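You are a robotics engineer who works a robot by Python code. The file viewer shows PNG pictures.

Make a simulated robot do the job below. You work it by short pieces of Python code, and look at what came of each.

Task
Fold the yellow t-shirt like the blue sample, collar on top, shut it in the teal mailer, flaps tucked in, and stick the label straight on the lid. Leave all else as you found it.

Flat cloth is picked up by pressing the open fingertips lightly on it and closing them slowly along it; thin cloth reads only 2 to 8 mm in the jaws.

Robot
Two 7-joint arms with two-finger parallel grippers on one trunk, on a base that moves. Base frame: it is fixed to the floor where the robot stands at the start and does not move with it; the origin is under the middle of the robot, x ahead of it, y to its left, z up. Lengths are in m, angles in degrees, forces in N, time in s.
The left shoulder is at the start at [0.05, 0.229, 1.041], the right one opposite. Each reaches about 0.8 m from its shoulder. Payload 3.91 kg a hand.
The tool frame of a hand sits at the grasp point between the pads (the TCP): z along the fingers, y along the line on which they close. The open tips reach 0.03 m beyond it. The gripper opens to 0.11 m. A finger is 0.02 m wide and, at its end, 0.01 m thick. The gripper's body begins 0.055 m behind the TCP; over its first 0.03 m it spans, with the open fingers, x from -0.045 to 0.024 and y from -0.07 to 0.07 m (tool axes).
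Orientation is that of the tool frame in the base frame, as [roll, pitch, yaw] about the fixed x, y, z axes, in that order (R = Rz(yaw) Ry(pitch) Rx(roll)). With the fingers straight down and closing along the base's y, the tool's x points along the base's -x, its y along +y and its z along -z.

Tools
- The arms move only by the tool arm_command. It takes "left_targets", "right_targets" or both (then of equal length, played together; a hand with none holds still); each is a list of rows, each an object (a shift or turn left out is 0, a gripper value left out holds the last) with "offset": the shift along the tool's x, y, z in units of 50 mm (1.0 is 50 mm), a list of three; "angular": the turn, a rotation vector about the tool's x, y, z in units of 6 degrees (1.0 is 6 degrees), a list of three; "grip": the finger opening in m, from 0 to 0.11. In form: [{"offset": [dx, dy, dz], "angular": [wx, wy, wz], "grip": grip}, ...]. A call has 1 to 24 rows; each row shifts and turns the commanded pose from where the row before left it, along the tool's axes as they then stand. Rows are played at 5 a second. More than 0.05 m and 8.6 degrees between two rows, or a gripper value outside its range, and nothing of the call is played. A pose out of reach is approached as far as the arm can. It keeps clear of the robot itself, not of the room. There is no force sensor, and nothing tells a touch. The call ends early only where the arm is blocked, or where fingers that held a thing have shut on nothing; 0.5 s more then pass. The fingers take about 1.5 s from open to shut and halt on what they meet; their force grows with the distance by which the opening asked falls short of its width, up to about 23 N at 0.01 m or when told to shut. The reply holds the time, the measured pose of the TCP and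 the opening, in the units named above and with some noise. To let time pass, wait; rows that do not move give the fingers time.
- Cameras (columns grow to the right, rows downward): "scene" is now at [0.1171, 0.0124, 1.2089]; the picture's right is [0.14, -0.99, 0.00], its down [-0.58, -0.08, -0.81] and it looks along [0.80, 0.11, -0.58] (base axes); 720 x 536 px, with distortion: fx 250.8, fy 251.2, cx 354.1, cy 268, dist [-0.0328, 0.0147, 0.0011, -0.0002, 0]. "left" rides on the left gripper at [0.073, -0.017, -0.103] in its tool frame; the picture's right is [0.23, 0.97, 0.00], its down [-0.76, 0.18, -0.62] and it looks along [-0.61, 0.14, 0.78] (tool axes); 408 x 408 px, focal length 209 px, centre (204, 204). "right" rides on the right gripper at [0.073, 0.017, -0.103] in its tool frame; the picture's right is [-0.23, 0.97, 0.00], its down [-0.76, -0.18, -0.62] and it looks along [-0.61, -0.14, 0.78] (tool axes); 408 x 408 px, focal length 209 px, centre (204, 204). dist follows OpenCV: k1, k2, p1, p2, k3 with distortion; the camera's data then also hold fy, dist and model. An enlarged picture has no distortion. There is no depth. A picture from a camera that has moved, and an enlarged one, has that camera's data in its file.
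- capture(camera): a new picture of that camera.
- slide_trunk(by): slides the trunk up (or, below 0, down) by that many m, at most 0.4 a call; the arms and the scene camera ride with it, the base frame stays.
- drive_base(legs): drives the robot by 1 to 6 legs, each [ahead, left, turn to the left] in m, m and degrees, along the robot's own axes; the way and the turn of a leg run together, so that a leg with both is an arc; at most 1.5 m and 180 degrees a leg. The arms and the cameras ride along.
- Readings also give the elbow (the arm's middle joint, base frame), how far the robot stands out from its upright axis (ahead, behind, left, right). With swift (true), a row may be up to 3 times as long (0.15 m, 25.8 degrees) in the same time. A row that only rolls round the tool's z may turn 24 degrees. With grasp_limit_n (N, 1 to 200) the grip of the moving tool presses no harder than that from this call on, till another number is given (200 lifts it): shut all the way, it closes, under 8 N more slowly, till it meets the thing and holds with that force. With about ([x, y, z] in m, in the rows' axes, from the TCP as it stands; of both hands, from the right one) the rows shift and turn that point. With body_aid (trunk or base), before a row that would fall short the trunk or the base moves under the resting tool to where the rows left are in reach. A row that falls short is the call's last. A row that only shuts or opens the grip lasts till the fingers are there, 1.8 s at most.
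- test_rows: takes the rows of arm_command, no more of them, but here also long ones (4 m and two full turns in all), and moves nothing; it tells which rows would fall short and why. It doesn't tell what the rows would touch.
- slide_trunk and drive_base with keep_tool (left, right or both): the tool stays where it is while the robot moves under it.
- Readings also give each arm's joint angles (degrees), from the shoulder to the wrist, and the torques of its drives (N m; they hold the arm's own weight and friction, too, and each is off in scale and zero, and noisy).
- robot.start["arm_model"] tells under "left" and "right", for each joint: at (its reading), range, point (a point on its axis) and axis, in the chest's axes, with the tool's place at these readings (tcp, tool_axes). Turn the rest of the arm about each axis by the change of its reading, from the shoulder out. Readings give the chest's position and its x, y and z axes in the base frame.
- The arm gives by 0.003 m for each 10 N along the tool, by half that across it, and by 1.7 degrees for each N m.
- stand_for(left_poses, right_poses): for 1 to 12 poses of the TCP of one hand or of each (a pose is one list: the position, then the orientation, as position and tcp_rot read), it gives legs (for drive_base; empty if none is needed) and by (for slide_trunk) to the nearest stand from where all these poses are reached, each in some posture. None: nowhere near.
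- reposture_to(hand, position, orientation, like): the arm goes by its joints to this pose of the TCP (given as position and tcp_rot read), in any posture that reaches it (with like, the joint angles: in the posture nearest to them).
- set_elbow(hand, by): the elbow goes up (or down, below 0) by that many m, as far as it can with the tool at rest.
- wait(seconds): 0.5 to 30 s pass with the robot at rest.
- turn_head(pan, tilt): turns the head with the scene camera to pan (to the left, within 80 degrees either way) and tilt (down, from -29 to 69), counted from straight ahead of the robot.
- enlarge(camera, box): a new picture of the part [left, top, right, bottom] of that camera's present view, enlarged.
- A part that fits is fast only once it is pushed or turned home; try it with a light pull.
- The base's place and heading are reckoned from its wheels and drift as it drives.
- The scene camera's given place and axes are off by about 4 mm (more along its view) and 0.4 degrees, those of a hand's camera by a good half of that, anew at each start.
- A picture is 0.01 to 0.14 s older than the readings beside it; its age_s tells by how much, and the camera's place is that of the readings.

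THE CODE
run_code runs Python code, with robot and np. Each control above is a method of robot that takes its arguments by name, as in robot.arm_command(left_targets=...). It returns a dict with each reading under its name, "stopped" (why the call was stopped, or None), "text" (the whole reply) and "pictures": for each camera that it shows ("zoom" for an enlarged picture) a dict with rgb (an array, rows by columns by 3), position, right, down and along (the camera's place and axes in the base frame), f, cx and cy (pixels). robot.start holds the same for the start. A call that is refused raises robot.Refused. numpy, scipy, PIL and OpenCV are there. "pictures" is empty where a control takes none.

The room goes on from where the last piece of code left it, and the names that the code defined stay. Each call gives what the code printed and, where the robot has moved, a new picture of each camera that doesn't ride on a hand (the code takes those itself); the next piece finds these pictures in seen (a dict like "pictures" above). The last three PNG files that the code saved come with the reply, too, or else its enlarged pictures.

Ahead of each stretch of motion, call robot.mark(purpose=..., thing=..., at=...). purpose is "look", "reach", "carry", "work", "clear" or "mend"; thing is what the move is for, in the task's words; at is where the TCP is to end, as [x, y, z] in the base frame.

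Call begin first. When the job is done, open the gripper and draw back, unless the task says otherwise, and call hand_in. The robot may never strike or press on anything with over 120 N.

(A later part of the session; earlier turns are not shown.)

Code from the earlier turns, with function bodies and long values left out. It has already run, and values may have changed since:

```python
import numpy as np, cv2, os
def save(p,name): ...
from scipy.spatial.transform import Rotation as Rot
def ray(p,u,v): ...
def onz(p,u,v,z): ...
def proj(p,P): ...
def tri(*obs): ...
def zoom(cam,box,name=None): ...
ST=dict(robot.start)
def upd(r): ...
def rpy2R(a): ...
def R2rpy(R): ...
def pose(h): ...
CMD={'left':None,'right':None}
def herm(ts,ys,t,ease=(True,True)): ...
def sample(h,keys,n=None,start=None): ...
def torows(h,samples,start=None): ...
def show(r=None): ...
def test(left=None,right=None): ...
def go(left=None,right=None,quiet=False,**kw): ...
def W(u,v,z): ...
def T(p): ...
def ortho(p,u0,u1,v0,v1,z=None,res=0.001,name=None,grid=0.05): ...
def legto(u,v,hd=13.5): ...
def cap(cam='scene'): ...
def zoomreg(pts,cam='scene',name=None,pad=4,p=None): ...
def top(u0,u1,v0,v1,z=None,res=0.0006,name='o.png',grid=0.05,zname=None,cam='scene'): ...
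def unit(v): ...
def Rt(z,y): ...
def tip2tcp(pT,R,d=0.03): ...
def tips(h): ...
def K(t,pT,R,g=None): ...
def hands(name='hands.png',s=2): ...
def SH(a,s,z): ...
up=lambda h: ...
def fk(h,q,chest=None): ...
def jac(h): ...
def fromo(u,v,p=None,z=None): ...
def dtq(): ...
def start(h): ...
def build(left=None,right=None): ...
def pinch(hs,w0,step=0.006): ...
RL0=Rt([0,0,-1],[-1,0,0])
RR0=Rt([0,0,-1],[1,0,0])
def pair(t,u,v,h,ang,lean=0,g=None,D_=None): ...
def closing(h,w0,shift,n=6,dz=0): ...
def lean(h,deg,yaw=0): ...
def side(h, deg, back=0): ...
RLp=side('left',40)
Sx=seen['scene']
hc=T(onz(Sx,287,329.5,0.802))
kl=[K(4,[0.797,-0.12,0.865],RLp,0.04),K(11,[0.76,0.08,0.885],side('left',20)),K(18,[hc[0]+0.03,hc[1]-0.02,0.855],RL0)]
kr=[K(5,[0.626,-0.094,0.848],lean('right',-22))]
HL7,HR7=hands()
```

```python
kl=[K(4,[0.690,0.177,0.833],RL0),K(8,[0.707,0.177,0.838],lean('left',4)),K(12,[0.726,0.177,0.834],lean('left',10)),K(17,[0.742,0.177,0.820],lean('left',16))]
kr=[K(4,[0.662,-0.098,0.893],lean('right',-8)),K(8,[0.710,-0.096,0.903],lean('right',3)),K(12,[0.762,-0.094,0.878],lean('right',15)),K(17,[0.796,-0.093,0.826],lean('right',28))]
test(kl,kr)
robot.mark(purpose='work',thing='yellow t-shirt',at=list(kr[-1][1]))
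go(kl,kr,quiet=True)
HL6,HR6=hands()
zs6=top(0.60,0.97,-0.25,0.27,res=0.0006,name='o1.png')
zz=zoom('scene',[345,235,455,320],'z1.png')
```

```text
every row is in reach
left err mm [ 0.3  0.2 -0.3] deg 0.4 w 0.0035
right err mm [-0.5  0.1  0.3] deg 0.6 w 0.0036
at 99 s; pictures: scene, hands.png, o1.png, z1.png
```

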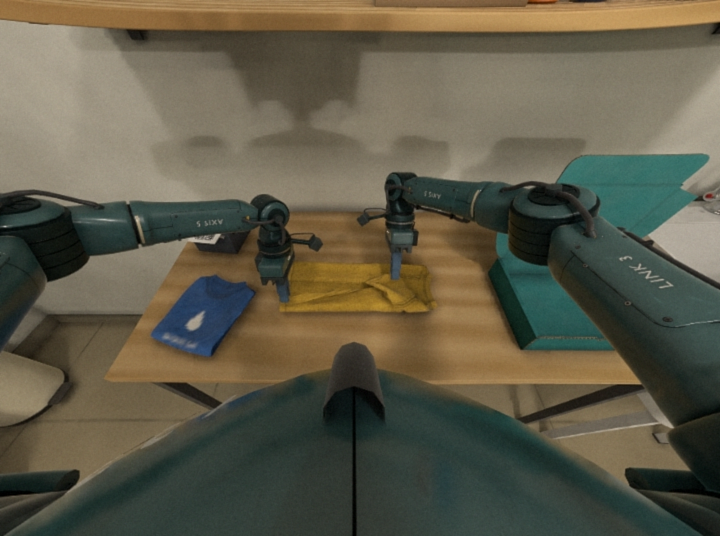

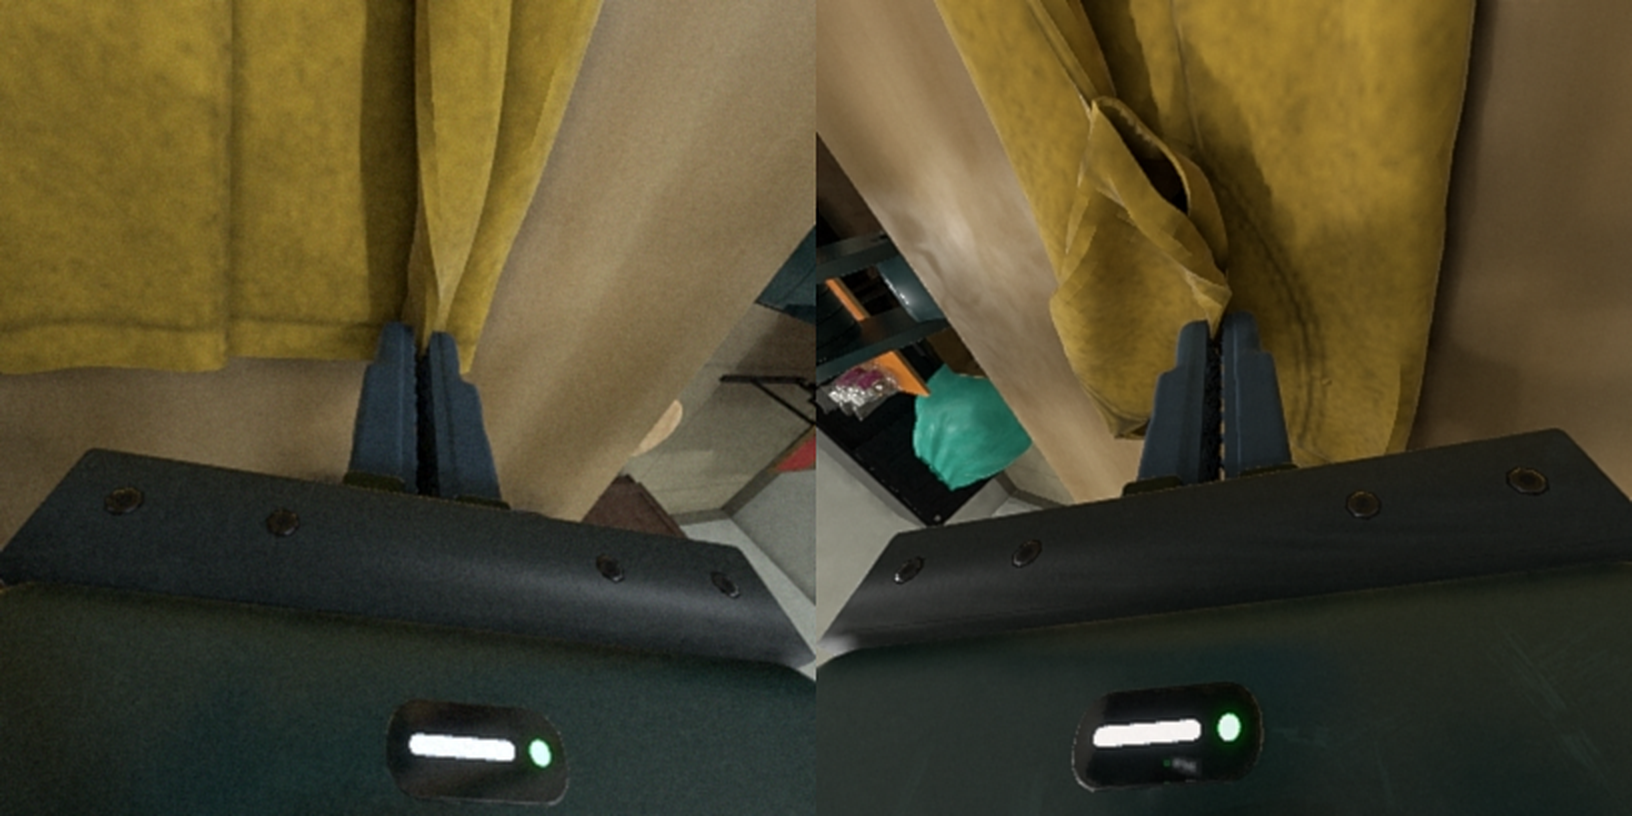

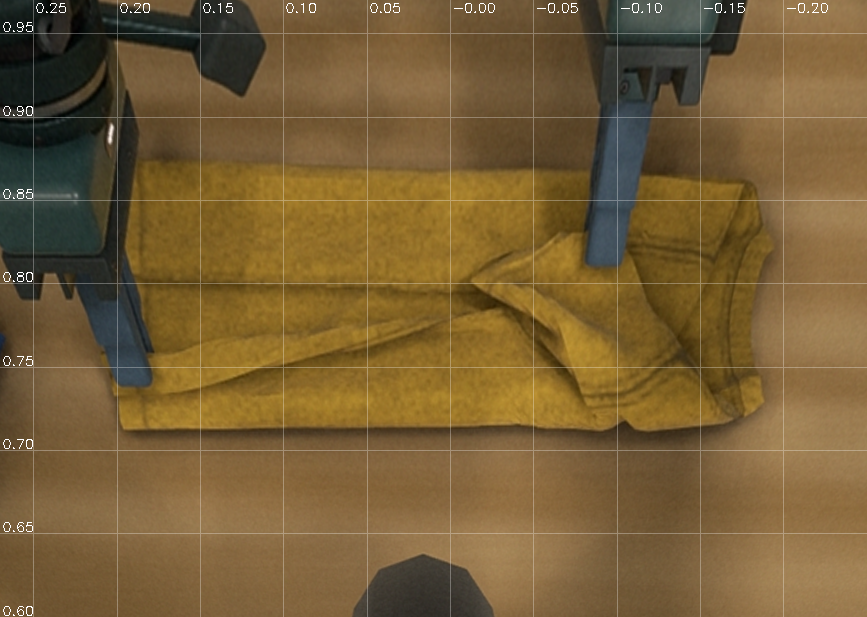

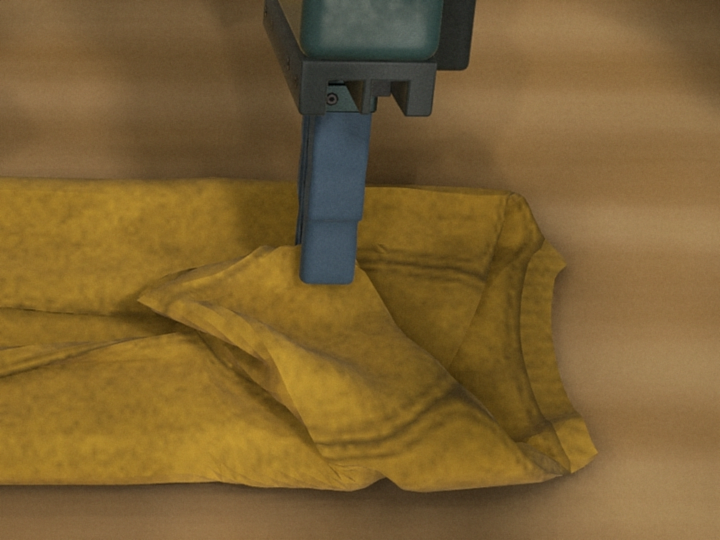

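```python
kl=[K(5,[0.732,0.175,0.820],lean('left',24))]
kr=[K(5,[0.777,-0.110,0.824],lean('right',32))]
robot.mark(purpose='work',thing='yellow t-shirt',at=list(kr[-1][1]))
go(kl,kr,quiet=True)
zs6=top(0.60,0.97,-0.25,0.27,res=0.0006,name='o1.png')
zz=zoom('scene',[345,235,455,320],'z1.png')
```

```text
left err mm [0.4 0.5 0.2] deg 0.4 w 0.0035
right err mm [-0.8  1.4  0.7] deg 0.4 w 0.0036
at 100 s; pictures: scene, o1.png, z1.png
```

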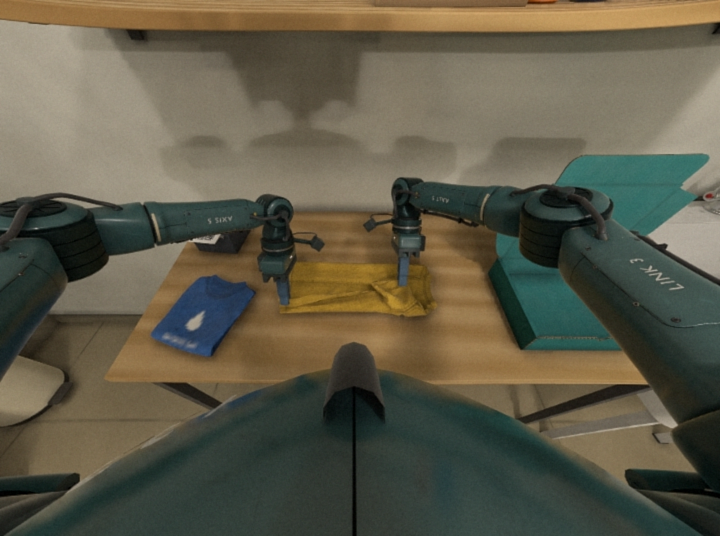

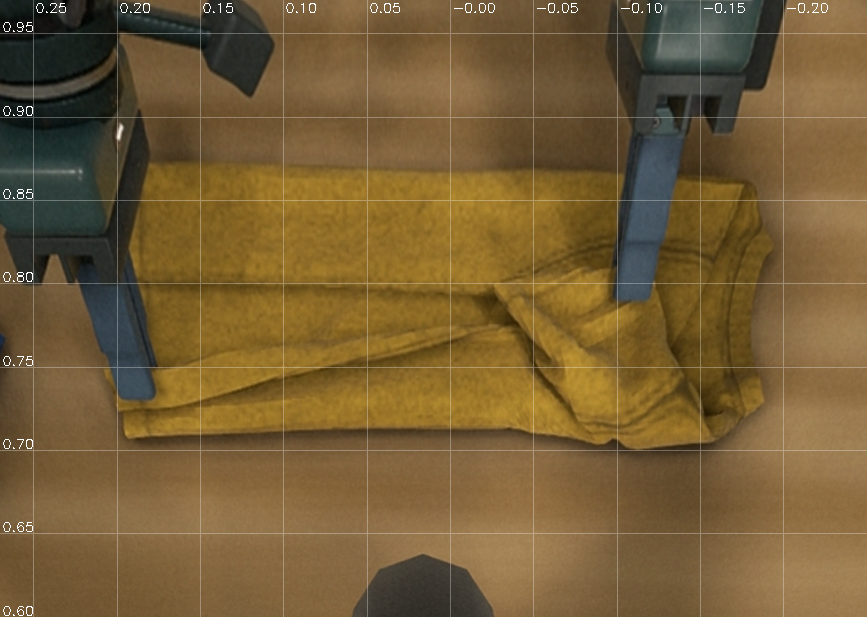

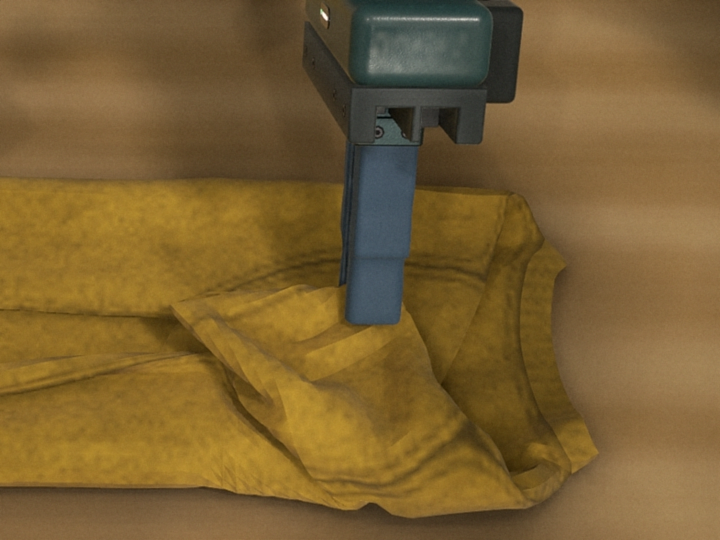

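```python
kl=[K(3,[0.745,0.175,0.822],lean('left',18),0.035),K(9,[0.795,0.172,0.822],lean('left',8)),K(13,[0.81,0.175,0.865],lean('left',3)),K(17,[0.82,0.17,0.92],RL0)]
kr=[K(3,[0.790,-0.109,0.828],lean('right',26),0.035),K(9,[0.842,-0.105,0.824],lean('right',12)),K(13,[0.85,-0.125,0.87],lean('right',4)),K(17,[0.78,-0.21,0.92],RR0)]
robot.mark(purpose='clear',thing='yellow t-shirt',at=list(kr[-1][1]))
go(kl,kr,quiet=True)
HL7,HR7=hands()
zs7=top(0.60,0.97,-0.25,0.27,res=0.0006,name='o1.png')
zz=zoom('scene',[270,230,445,330],'z1.png')
```

```text
left err mm [-0.6  1.5  0.4] deg 0.1 w 0.0344
right err mm [-1.  -0.1  0.9] deg 0.5 w 0.0347
at 104 s; pictures: scene, hands.png, o1.png, z1.png
```

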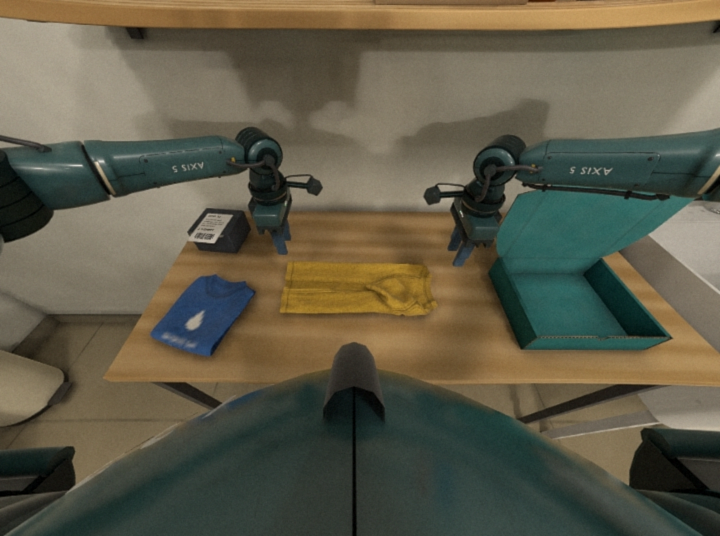

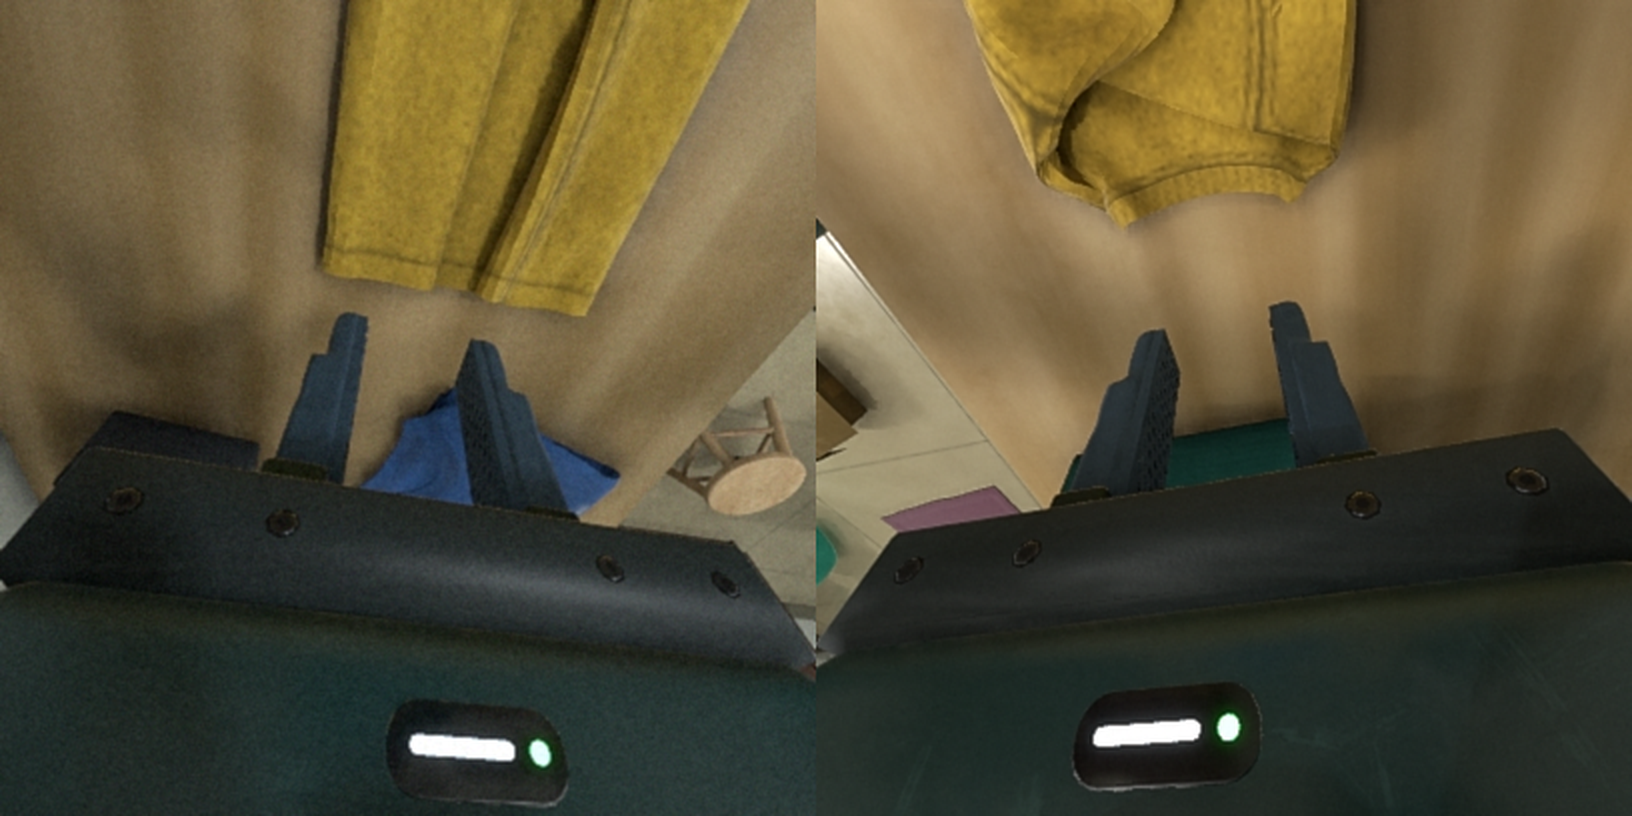

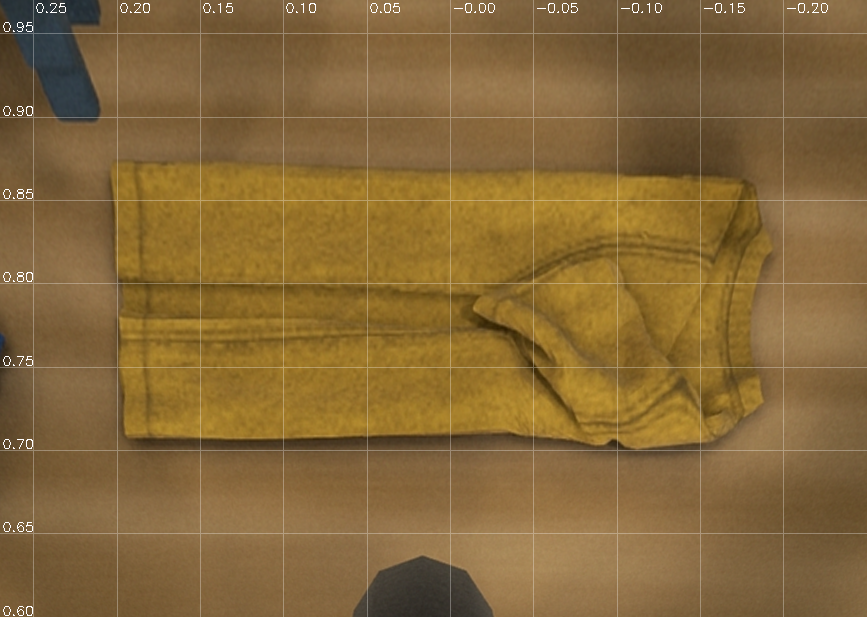

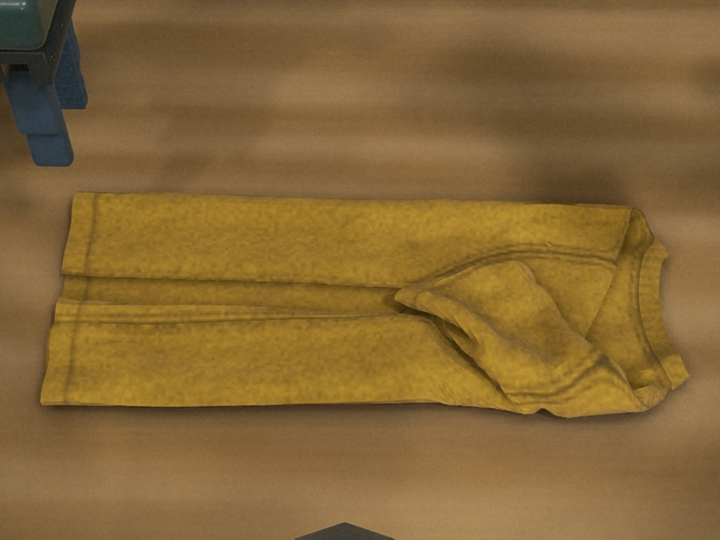

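```python
def HV(alpha,roll=0,flip=False,yaw=0):
    # closing along V; alpha: top of the hand toward the robot; roll: top toward +V; camera toward the robot unless flip
    R=Rot.from_euler('z',yaw,degrees=True).as_matrix()@Rot.from_rotvec([-np.radians(roll),0,0]).as_matrix()@Rot.from_rotvec([0,-np.radians(alpha),0]).as_matrix()
    return Rt(R@np.array([0,0,-1.]),R@np.array([0,-1. if flip else 1.,0]))
print(T(HV(25,20)[:,2]),T(HV(25,20)[:,0]))
kl=[K(8,[0.735,0.02,0.90],HV(12,0,yaw=45),0.04),K(16,[0.716,-0.141,0.86],HV(25))]
kr=[K(14,[0.833,-0.151,0.86],HV(10,flip=True),0.04)]
test(kl,kr)
# whole fold, coarse rows
def longrows(h,keys):
    return torows(h,[(k[1],k[2],None) for k in keys],start(h))
L=[kl[-1],K(0,[0.716,-0.141,0.81],HV(25)),K(0,[0.716,-0.17,0.85],HV(25)),K(0,[0.716,-0.08,0.91],HV(25,8)),K(0,[0.716,0.03,0.89],HV(25,16)),K(0,[0.716,0.125,0.835],HV(25,25))]
Rr=[kr[-1],K(0,[0.833,-0.151,0.805],HV(10,flip=True)),K(0,[0.833,-0.18,0.845],HV(10,flip=True)),K(0,[0.833,-0.085,0.905],HV(10,8,flip=True)),K(0,[0.833,0.025,0.885],HV(10,16,flip=True)),K(0,[0.833,0.125,0.83],HV(10,25,flip=True))]
print(robot.test_rows(left_targets=longrows('left',L),right_targets=longrows('right',Rr))['text'])
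```

```text
[ 0.4226 -0.31   -0.8517] [-0.9063 -0.1445 -0.3971]
every row is in reach
right hand would fall short: row 6 (row 6: joint 2 at its end (1 is at the shoulder); short by 0.047 m and 4.0 degrees; no clear posture reaches the last pose from here; it does with the base 0.071 m ahead and 0.071 to the left and the trunk moved by -0.15; with body_aid the robot looks for a place from which the rows are in reach)
at 104 s; pictures: scene
```

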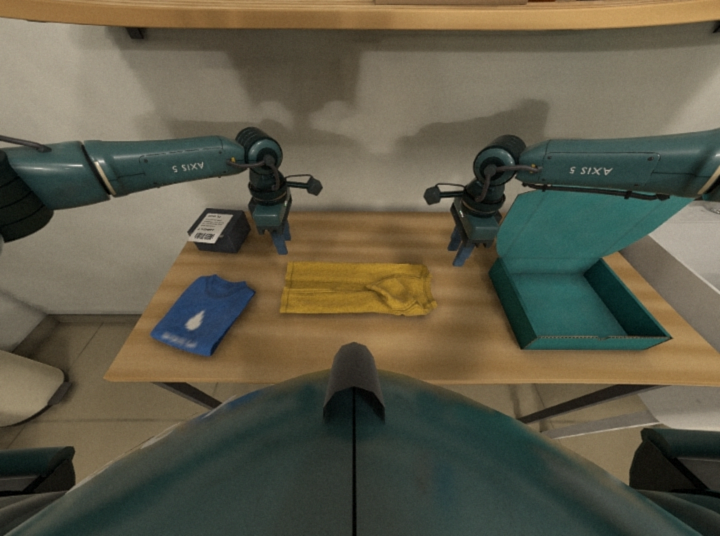

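```python
L=[kl[-1],K(0,[0.716,-0.141,0.81],HV(25)),K(0,[0.716,-0.172,0.90],HV(25)),K(0,[0.716,-0.08,0.91],HV(25,8)),K(0,[0.716,0.0,0.87],HV(25,16)),K(0,[0.716,0.06,0.835],HV(25,25)),K(0,[0.716,0.10,0.84],HV(25,15))]
Rr=[kr[-1],K(0,[0.833,-0.151,0.805],HV(10,flip=True)),K(0,[0.833,-0.18,0.895],HV(10,flip=True)),K(0,[0.833,-0.085,0.905],HV(10,8,flip=True)),K(0,[0.833,0.0,0.865],HV(10,16,flip=True)),K(0,[0.833,0.06,0.83],HV(10,25,flip=True)),K(0,[0.833,0.10,0.835],HV(10,15,flip=True))]
print(robot.test_rows(left_targets=longrows('left',L),right_targets=longrows('right',Rr))['text'])
```

```text
every row is in reach
at 104 s; pictures: scene
```

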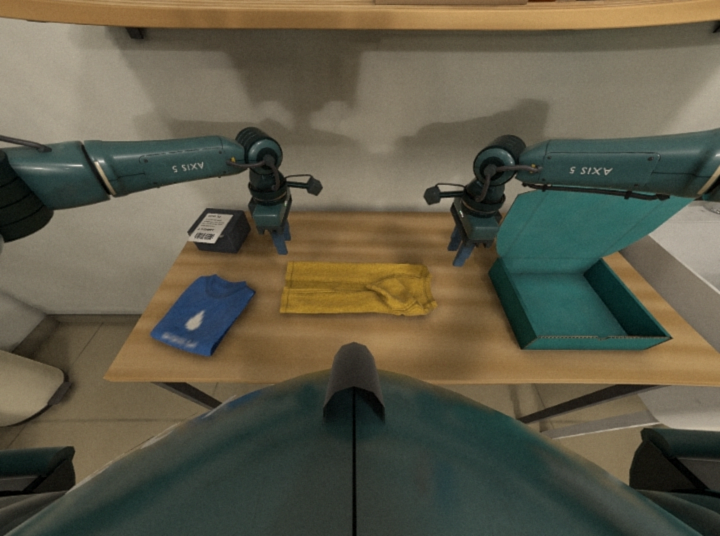

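```python
robot.mark(purpose='reach',thing='yellow t-shirt',at=list(kr[-1][1]))
go(kl,kr)
HL8,HR8=hands()
ortho(HL8,0.64,0.80,-0.24,-0.06,0.812,0.0003,'o1.png',0.02); ortho(HR8,0.76,0.92,-0.24,-0.06,0.806,0.0003,'o2.png',0.02);
```

```text
left err mm [-1.1  1.1  0.6] deg 0.4 w 0.0405
right err mm [-0.3  0.8  0.3] deg 0.5 w 0.0398
t 107.6 stopped None
  left [0.7157 0.0282 0.8878] [-179.6, 25.1, -166.4] w 0.0405 q [89.5, -16.6, -113.1, 82.1, -113.4, 72.3, -72.9] el [0.59, 0.2839, 1.1749]
  right [0.8399 0.0472 0.8898] [-179.6, -10.2, 13.3] w 0.0398 q [96.4, 31.8, -119.5, 89.5, -93.2, 58.3, 59.8] el [0.6899, -0.207, 1.2062]
  base [0.2862, 0.0885, 13.6] chest [0.2876, 0.0834, 1.1853] out [0.61, 0.3, 0.3, 0.45]
at 108 s; pictures: scene, hands.png, o1.png, o2.png
```

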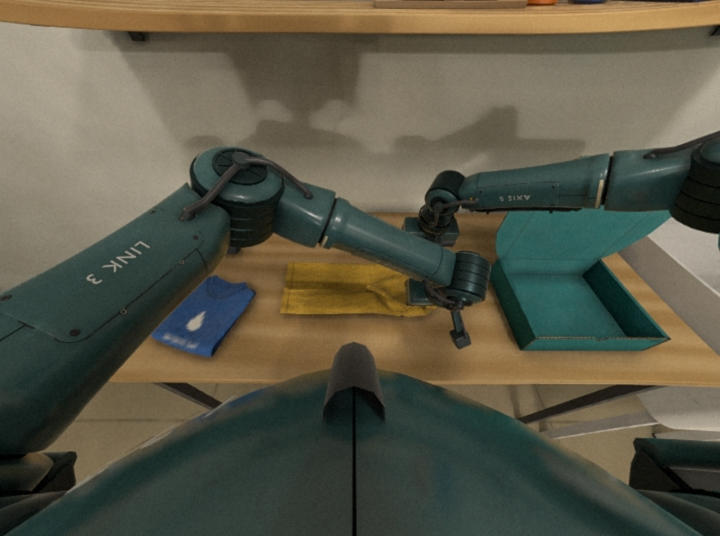

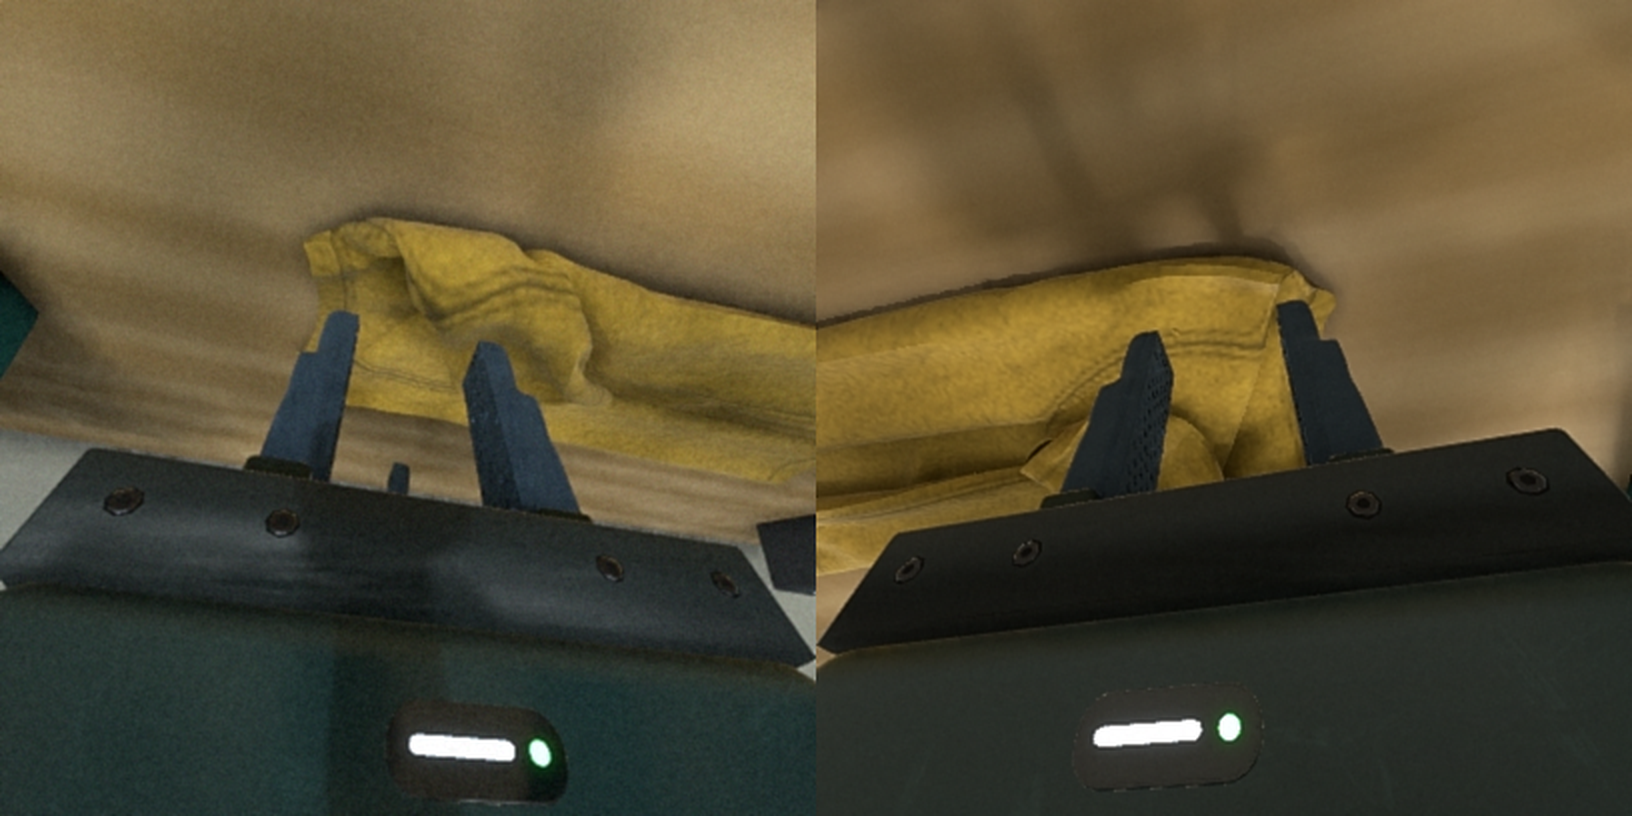

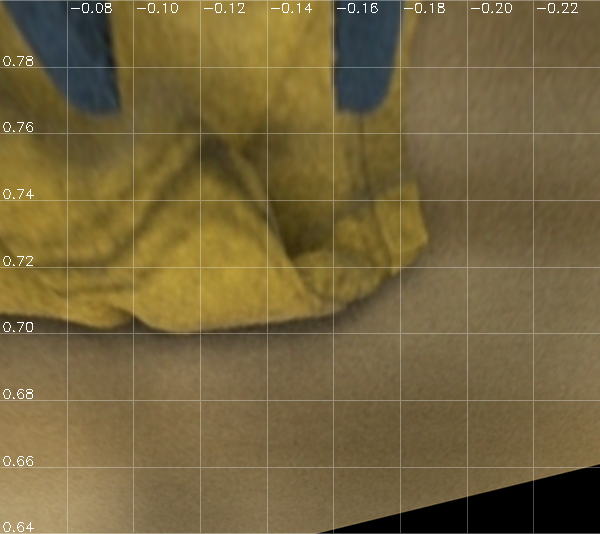

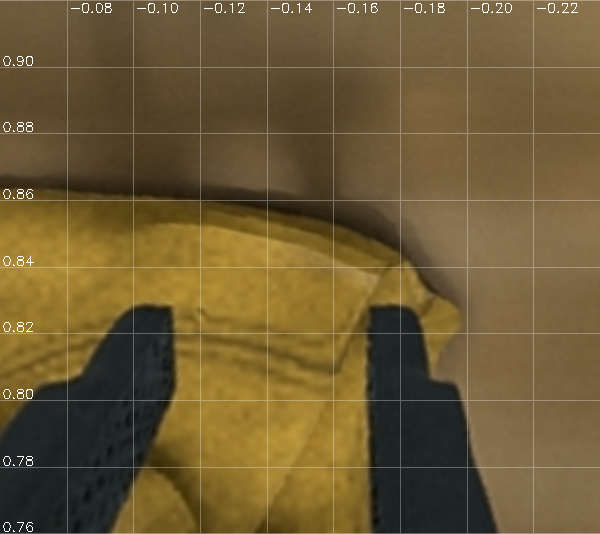

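```python
kl=[K(6,[0.724,-0.145,0.809],HV(25))]; kr=[K(6,[0.834,-0.153,0.8025],HV(10,flip=True))]
robot.mark(purpose='reach',thing='yellow t-shirt',at=list(kl[-1][1]))
go(kl,kr,quiet=True)
eL=pose('left')[0][2]-CMD['left'][0][2]; eR=pose('right')[0][2]-CMD['right'][0][2]
if 0.0012<eL<0.0055 and 0.0012<eR<0.0055:
    robot.mark(purpose='work',thing='yellow t-shirt',at=list(kl[-1][1]))
    go(closing('left',0.04,[0,0,0],n=6),closing('right',0.04,[0,0,0],n=6),quiet=True)
HL8,HR8=hands()
```

```text
left err mm [-0.9  1.1  2.6] deg 0.2 w 0.0398
right err mm [-0.5  0.5  1.3] deg 0.4 w 0.0398
left err mm [-0.6  1.3  2.1] deg 0.4 w 0.0032
right err mm [-0.7  0.8  1.1] deg 0.4 w 0.0041
at 126 s; pictures: scene, hands.png
```

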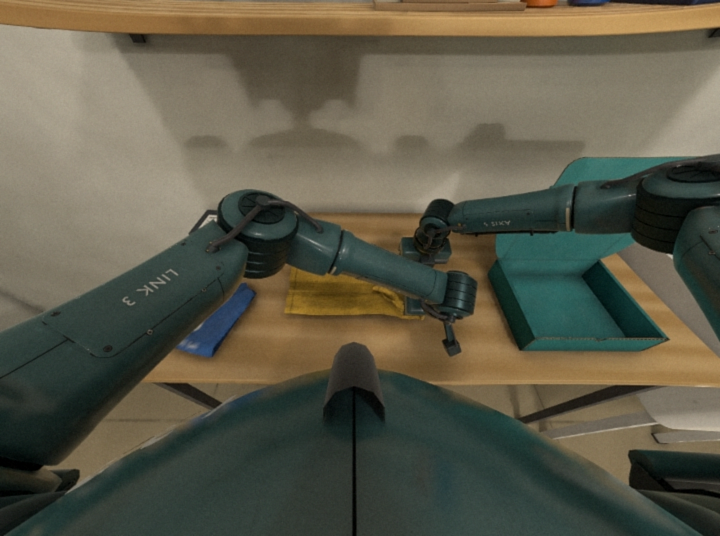

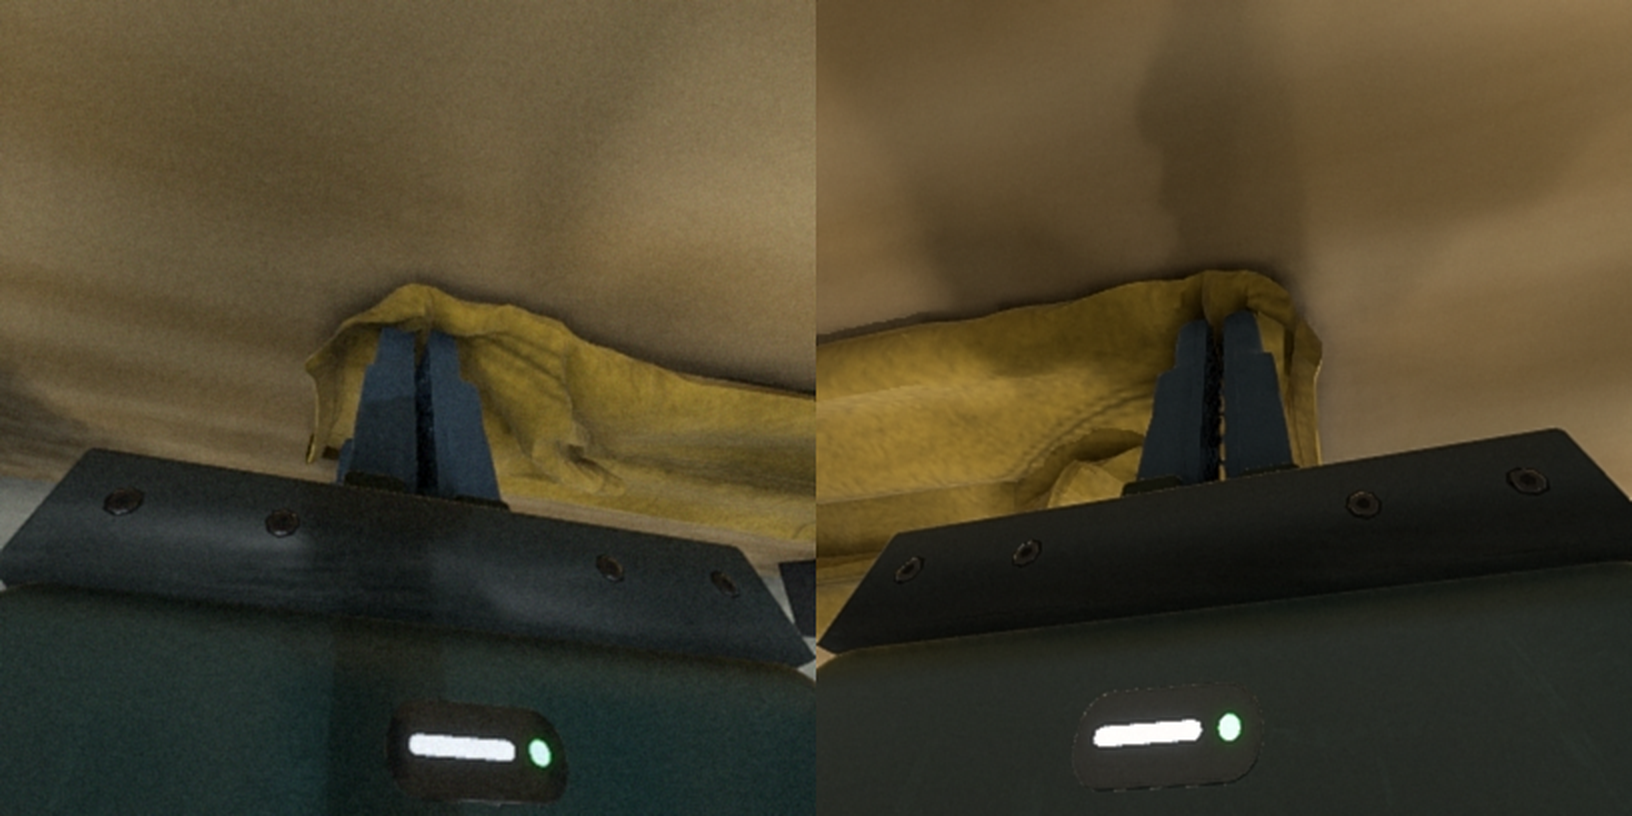

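```python
def two(t,v,h,roll=0,g=None,du=0):
    return K(t,[0.7225+du,v+0.004,0.8105+h],HV(25,roll),g),K(t,[0.8355+du,v-0.004,0.8035+h],HV(10,roll,flip=True),g)
ks=[two(4,-0.172,0.035),two(9,-0.175,0.095)]
kl=[k[0] for k in ks]; kr=[k[1] for k in ks]
robot.mark(purpose='work',thing='yellow t-shirt',at=list(kl[-1][1]))
go(kl,kr,quiet=True)
HL8,HR8=hands()
zz=zoom('scene',[290,230,480,350],'z1.png')
```

```text
left err mm [-1.4  1.7  1.3] deg 0.3 w 0.0029
right err mm [0.1 0.3 1. ] deg 0.5 w 0.0039
at 129 s; pictures: scene, hands.png, z1.png
```

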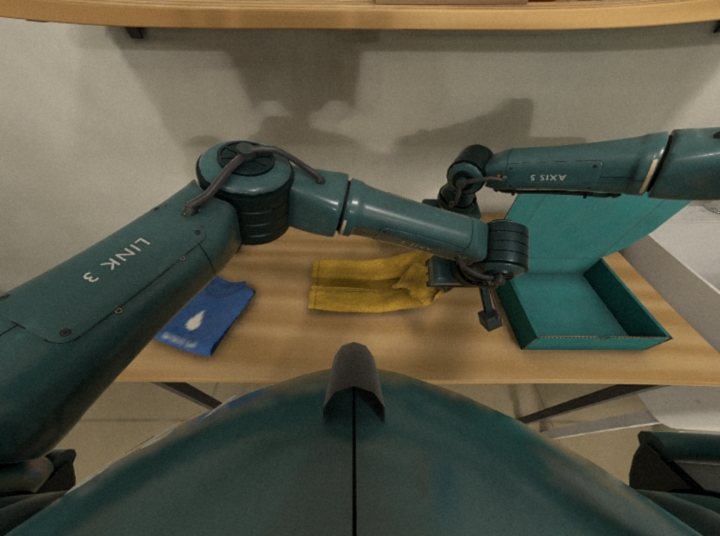

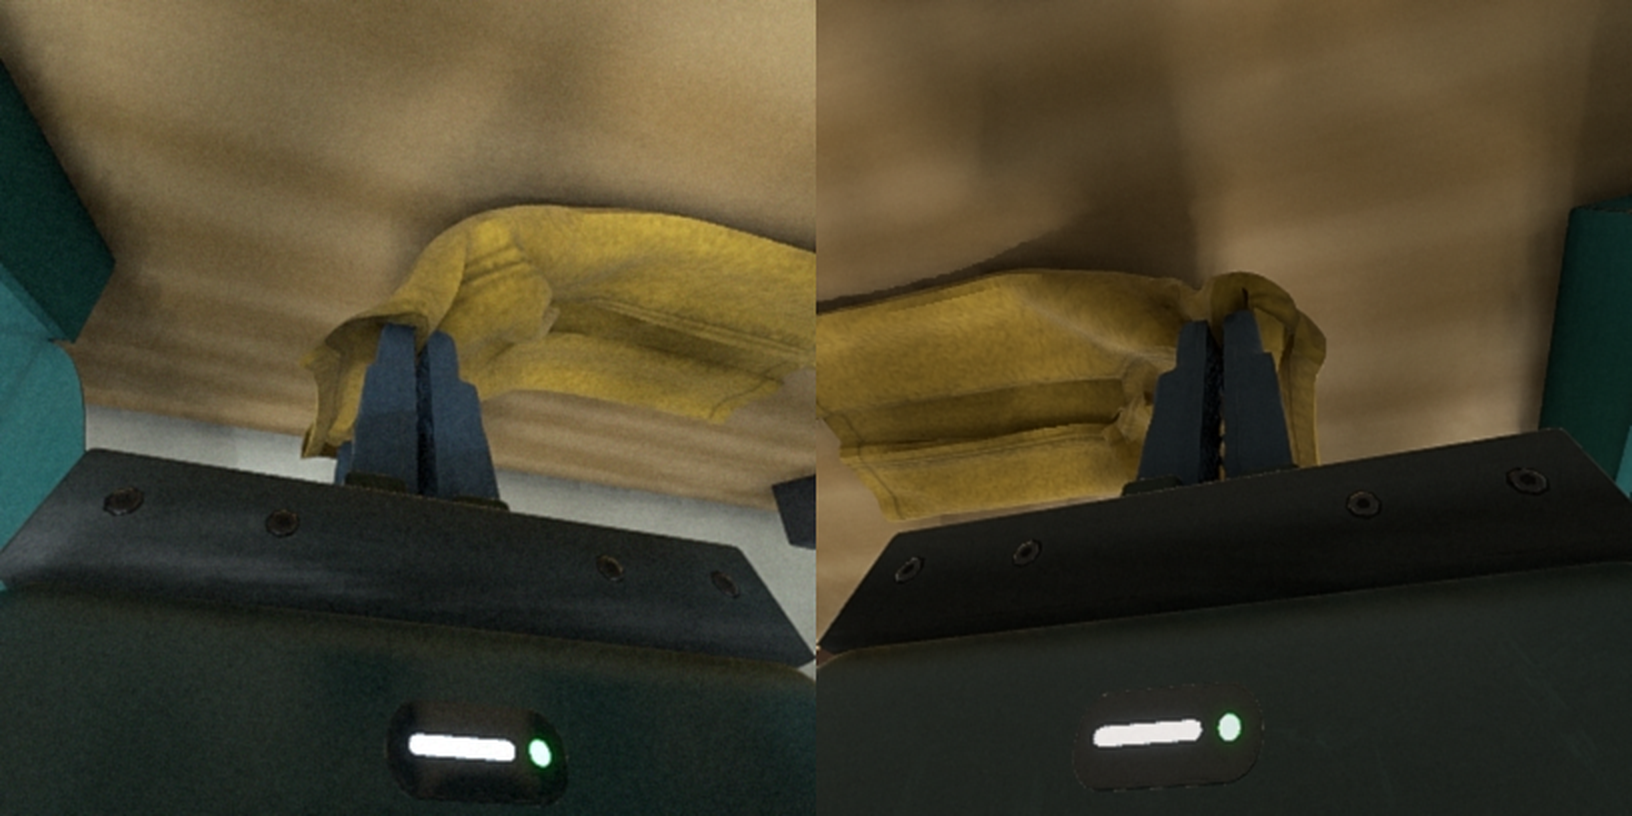

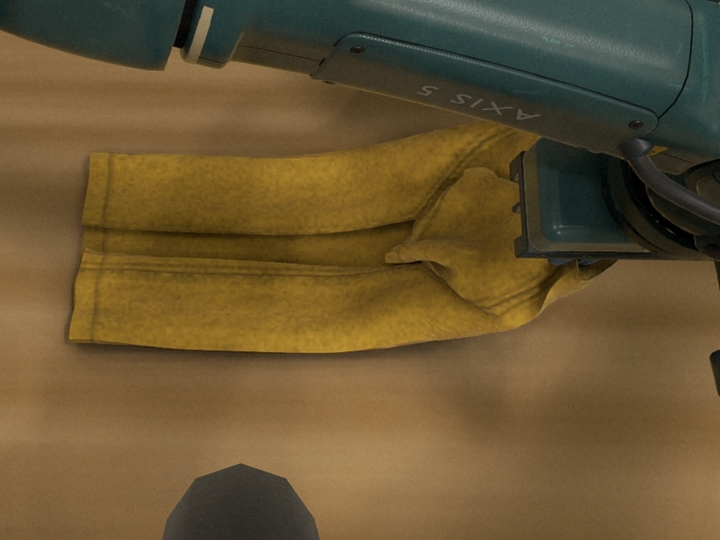

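```python
ks=[two(4,-0.165,0.138,3),two(9,-0.105,0.140,11),two(15,-0.03,0.09,20)]
kl=[k[0] for k in ks]; kr=[k[1] for k in ks]
robot.mark(purpose='work',thing='yellow t-shirt',at=list(kl[-1][1]))
go(kl,kr,quiet=True)
HL8,HR8=hands()
zz=top(0.62,0.95,-0.25,0.2,res=0.0006,name='o1.png',zname='z1.png')
```

```text
left err mm [-1.8  1.3  0.3] deg 0.5 w 0.0028
right err mm [-0.3  0.   1. ] deg 0.4 w 0.0039
at 133 s; pictures: scene, hands.png, z1.png, o1.png
```

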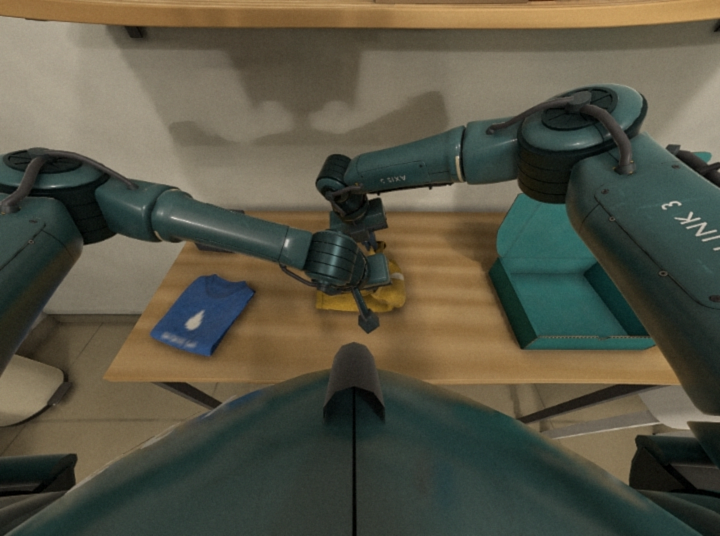

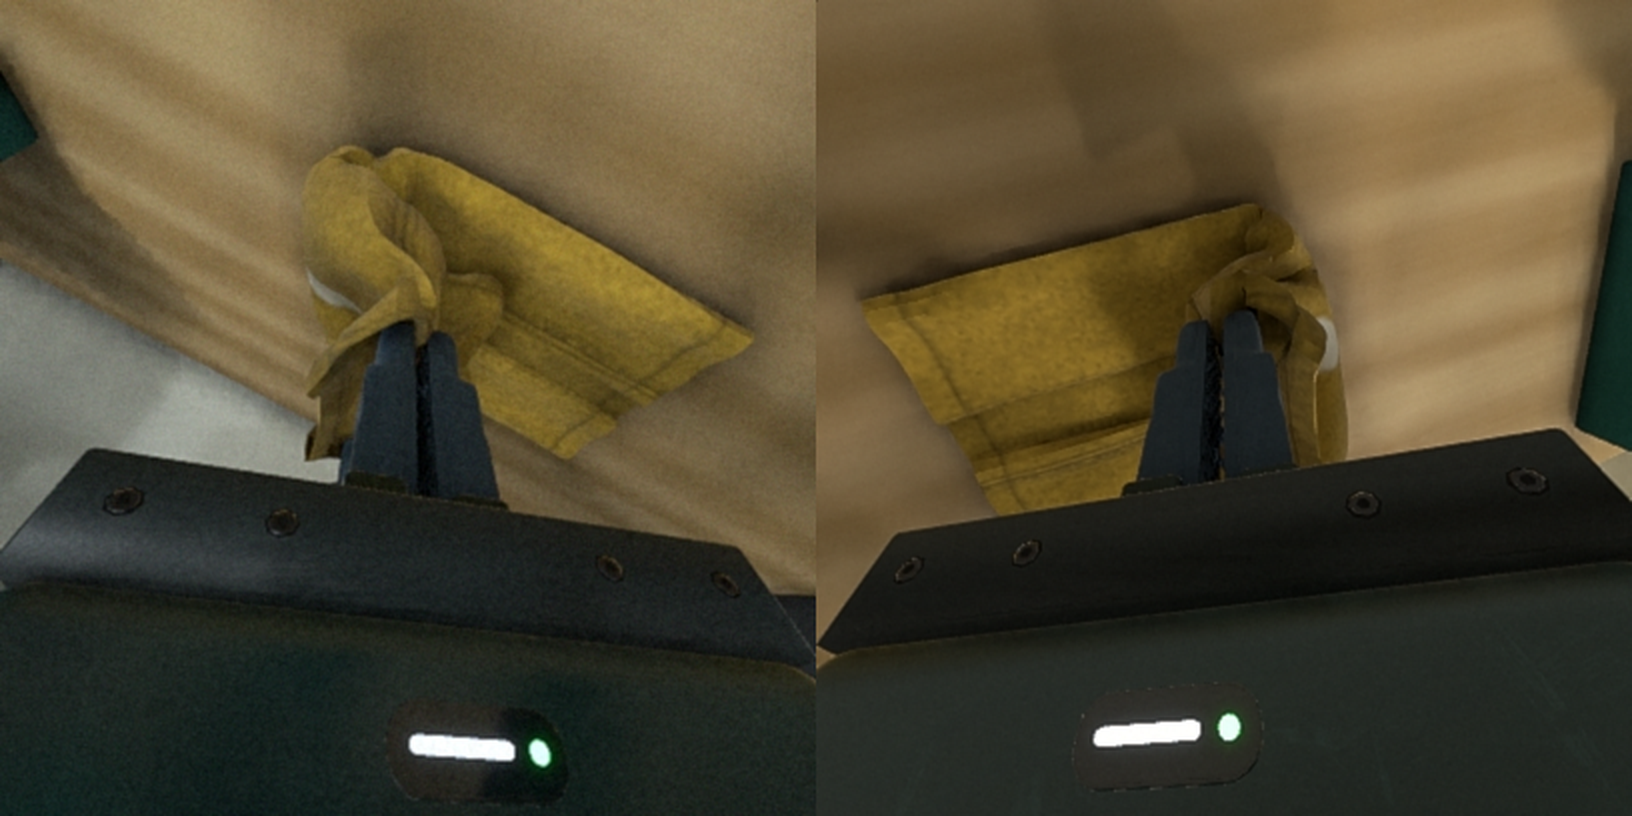

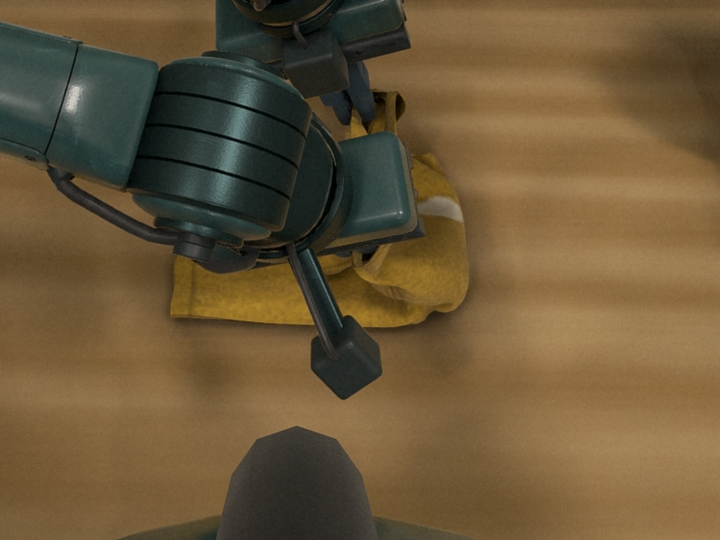

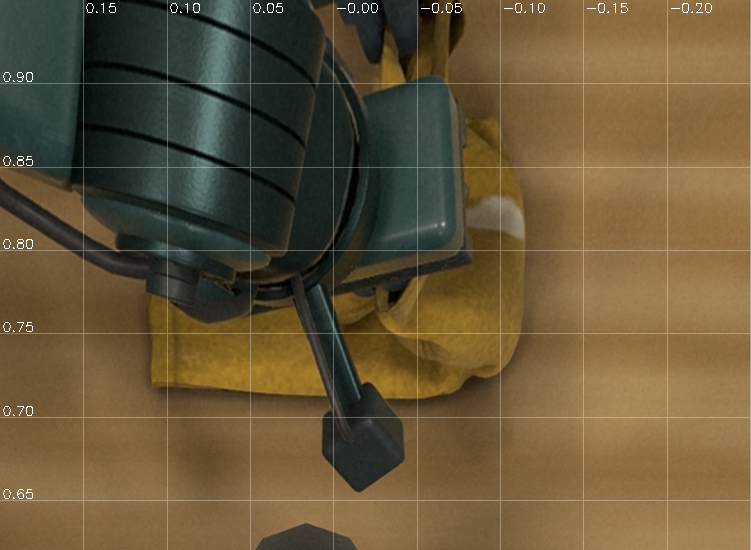

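```python
print(T(onz(HR8,23,150,0.803)),T(onz(HL8,377,170,0.807)),T(onz(HL8,285,229,0.807)))
ks=[two(6,0.035,0.055,24,du=0.004),two(11,0.070,0.028,26,du=0.007)]
kl=[k[0] for k in ks]; kr=[k[1] for k in ks]
r=test(kl,kr)
if 'every row' in r['text']:
    robot.mark(purpose='work',thing='yellow t-shirt',at=list(kl[-1][1]))
    go(kl,kr)
    HL8,HR8=hands()
    zz=top(0.62,0.95,-0.25,0.2,res=0.0006,name='o1.png',zname='z1.png')
```

```text
[0.8772 0.1055 0.803 ] [0.7242 0.1114 0.807 ] [0.8881 0.1155 0.807 ]
right hand would fall short: row 10, 11 (row 10: joint 2 at its end (1 is at the shoulder); short by 0.005 m and 0.0 degrees; the last pose is in reach with the trunk moved by -0.05 m; with body_aid the robot looks for a place from which the rows are in reach)
at 135 s; pictures: scene
```

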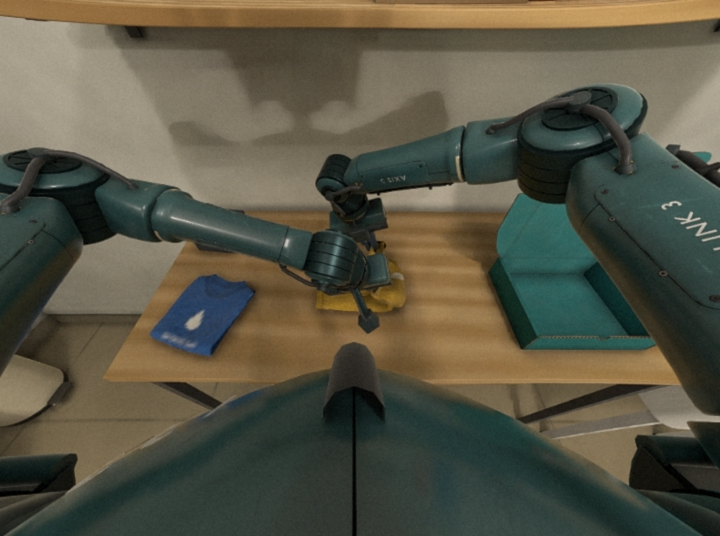

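```python
def two(t,v,h,roll=0,g=None,du=0,da=0):
    return K(t,[0.7225+du,v+0.004,0.8105+h],HV(25+da,roll),g),K(t,[0.8355+du,v-0.004,0.8035+h],HV(10+da,roll,flip=True),g)
ks=[two(6,0.035,0.055,20,du=0.009,da=4),two(11,0.070,0.028,20,du=0.014,da=7)]
kl=[k[0] for k in ks]; kr=[k[1] for k in ks]
r=test(kl,kr)
if 'every row' in r['text']:
    robot.mark(purpose='work',thing='yellow t-shirt',at=list(kl[-1][1]))
    go(kl,kr)
    HL8,HR8=hands()
    zz=top(0.62,0.95,-0.25,0.2,res=0.0006,name='o1.png',zname='z1.png')
```

```text
every row is in reach
left err mm [-0.4  1.1 -0.2] deg 0.4 w 0.0028
right err mm [1.  0.6 1.4] deg 0.1 w 0.0039
t 137.7 stopped None
  left [0.681  0.2497 0.8622] [-156.4, 29.7, -154.4] w 0.0028 q [80.1, 37.2, -114.2, 121.0, -153.2, 55.7, -65.5] el [0.486, 0.546, 1.1281]
  right [0.8008 0.2706 0.8599] [159.2, -15.9, 19.5] w 0.0039 q [84.4, -19.0, -119.8, 43.9, -97.8, 77.4, 65.8] el [0.64, 0.055, 1.1421]
  base [0.2863, 0.0885, 13.6] chest [0.2875, 0.0832, 1.1802] out [0.6, 0.3, 0.47, 0.3]
at 139 s; pictures: scene, hands.png, z1.png, o1.png
```

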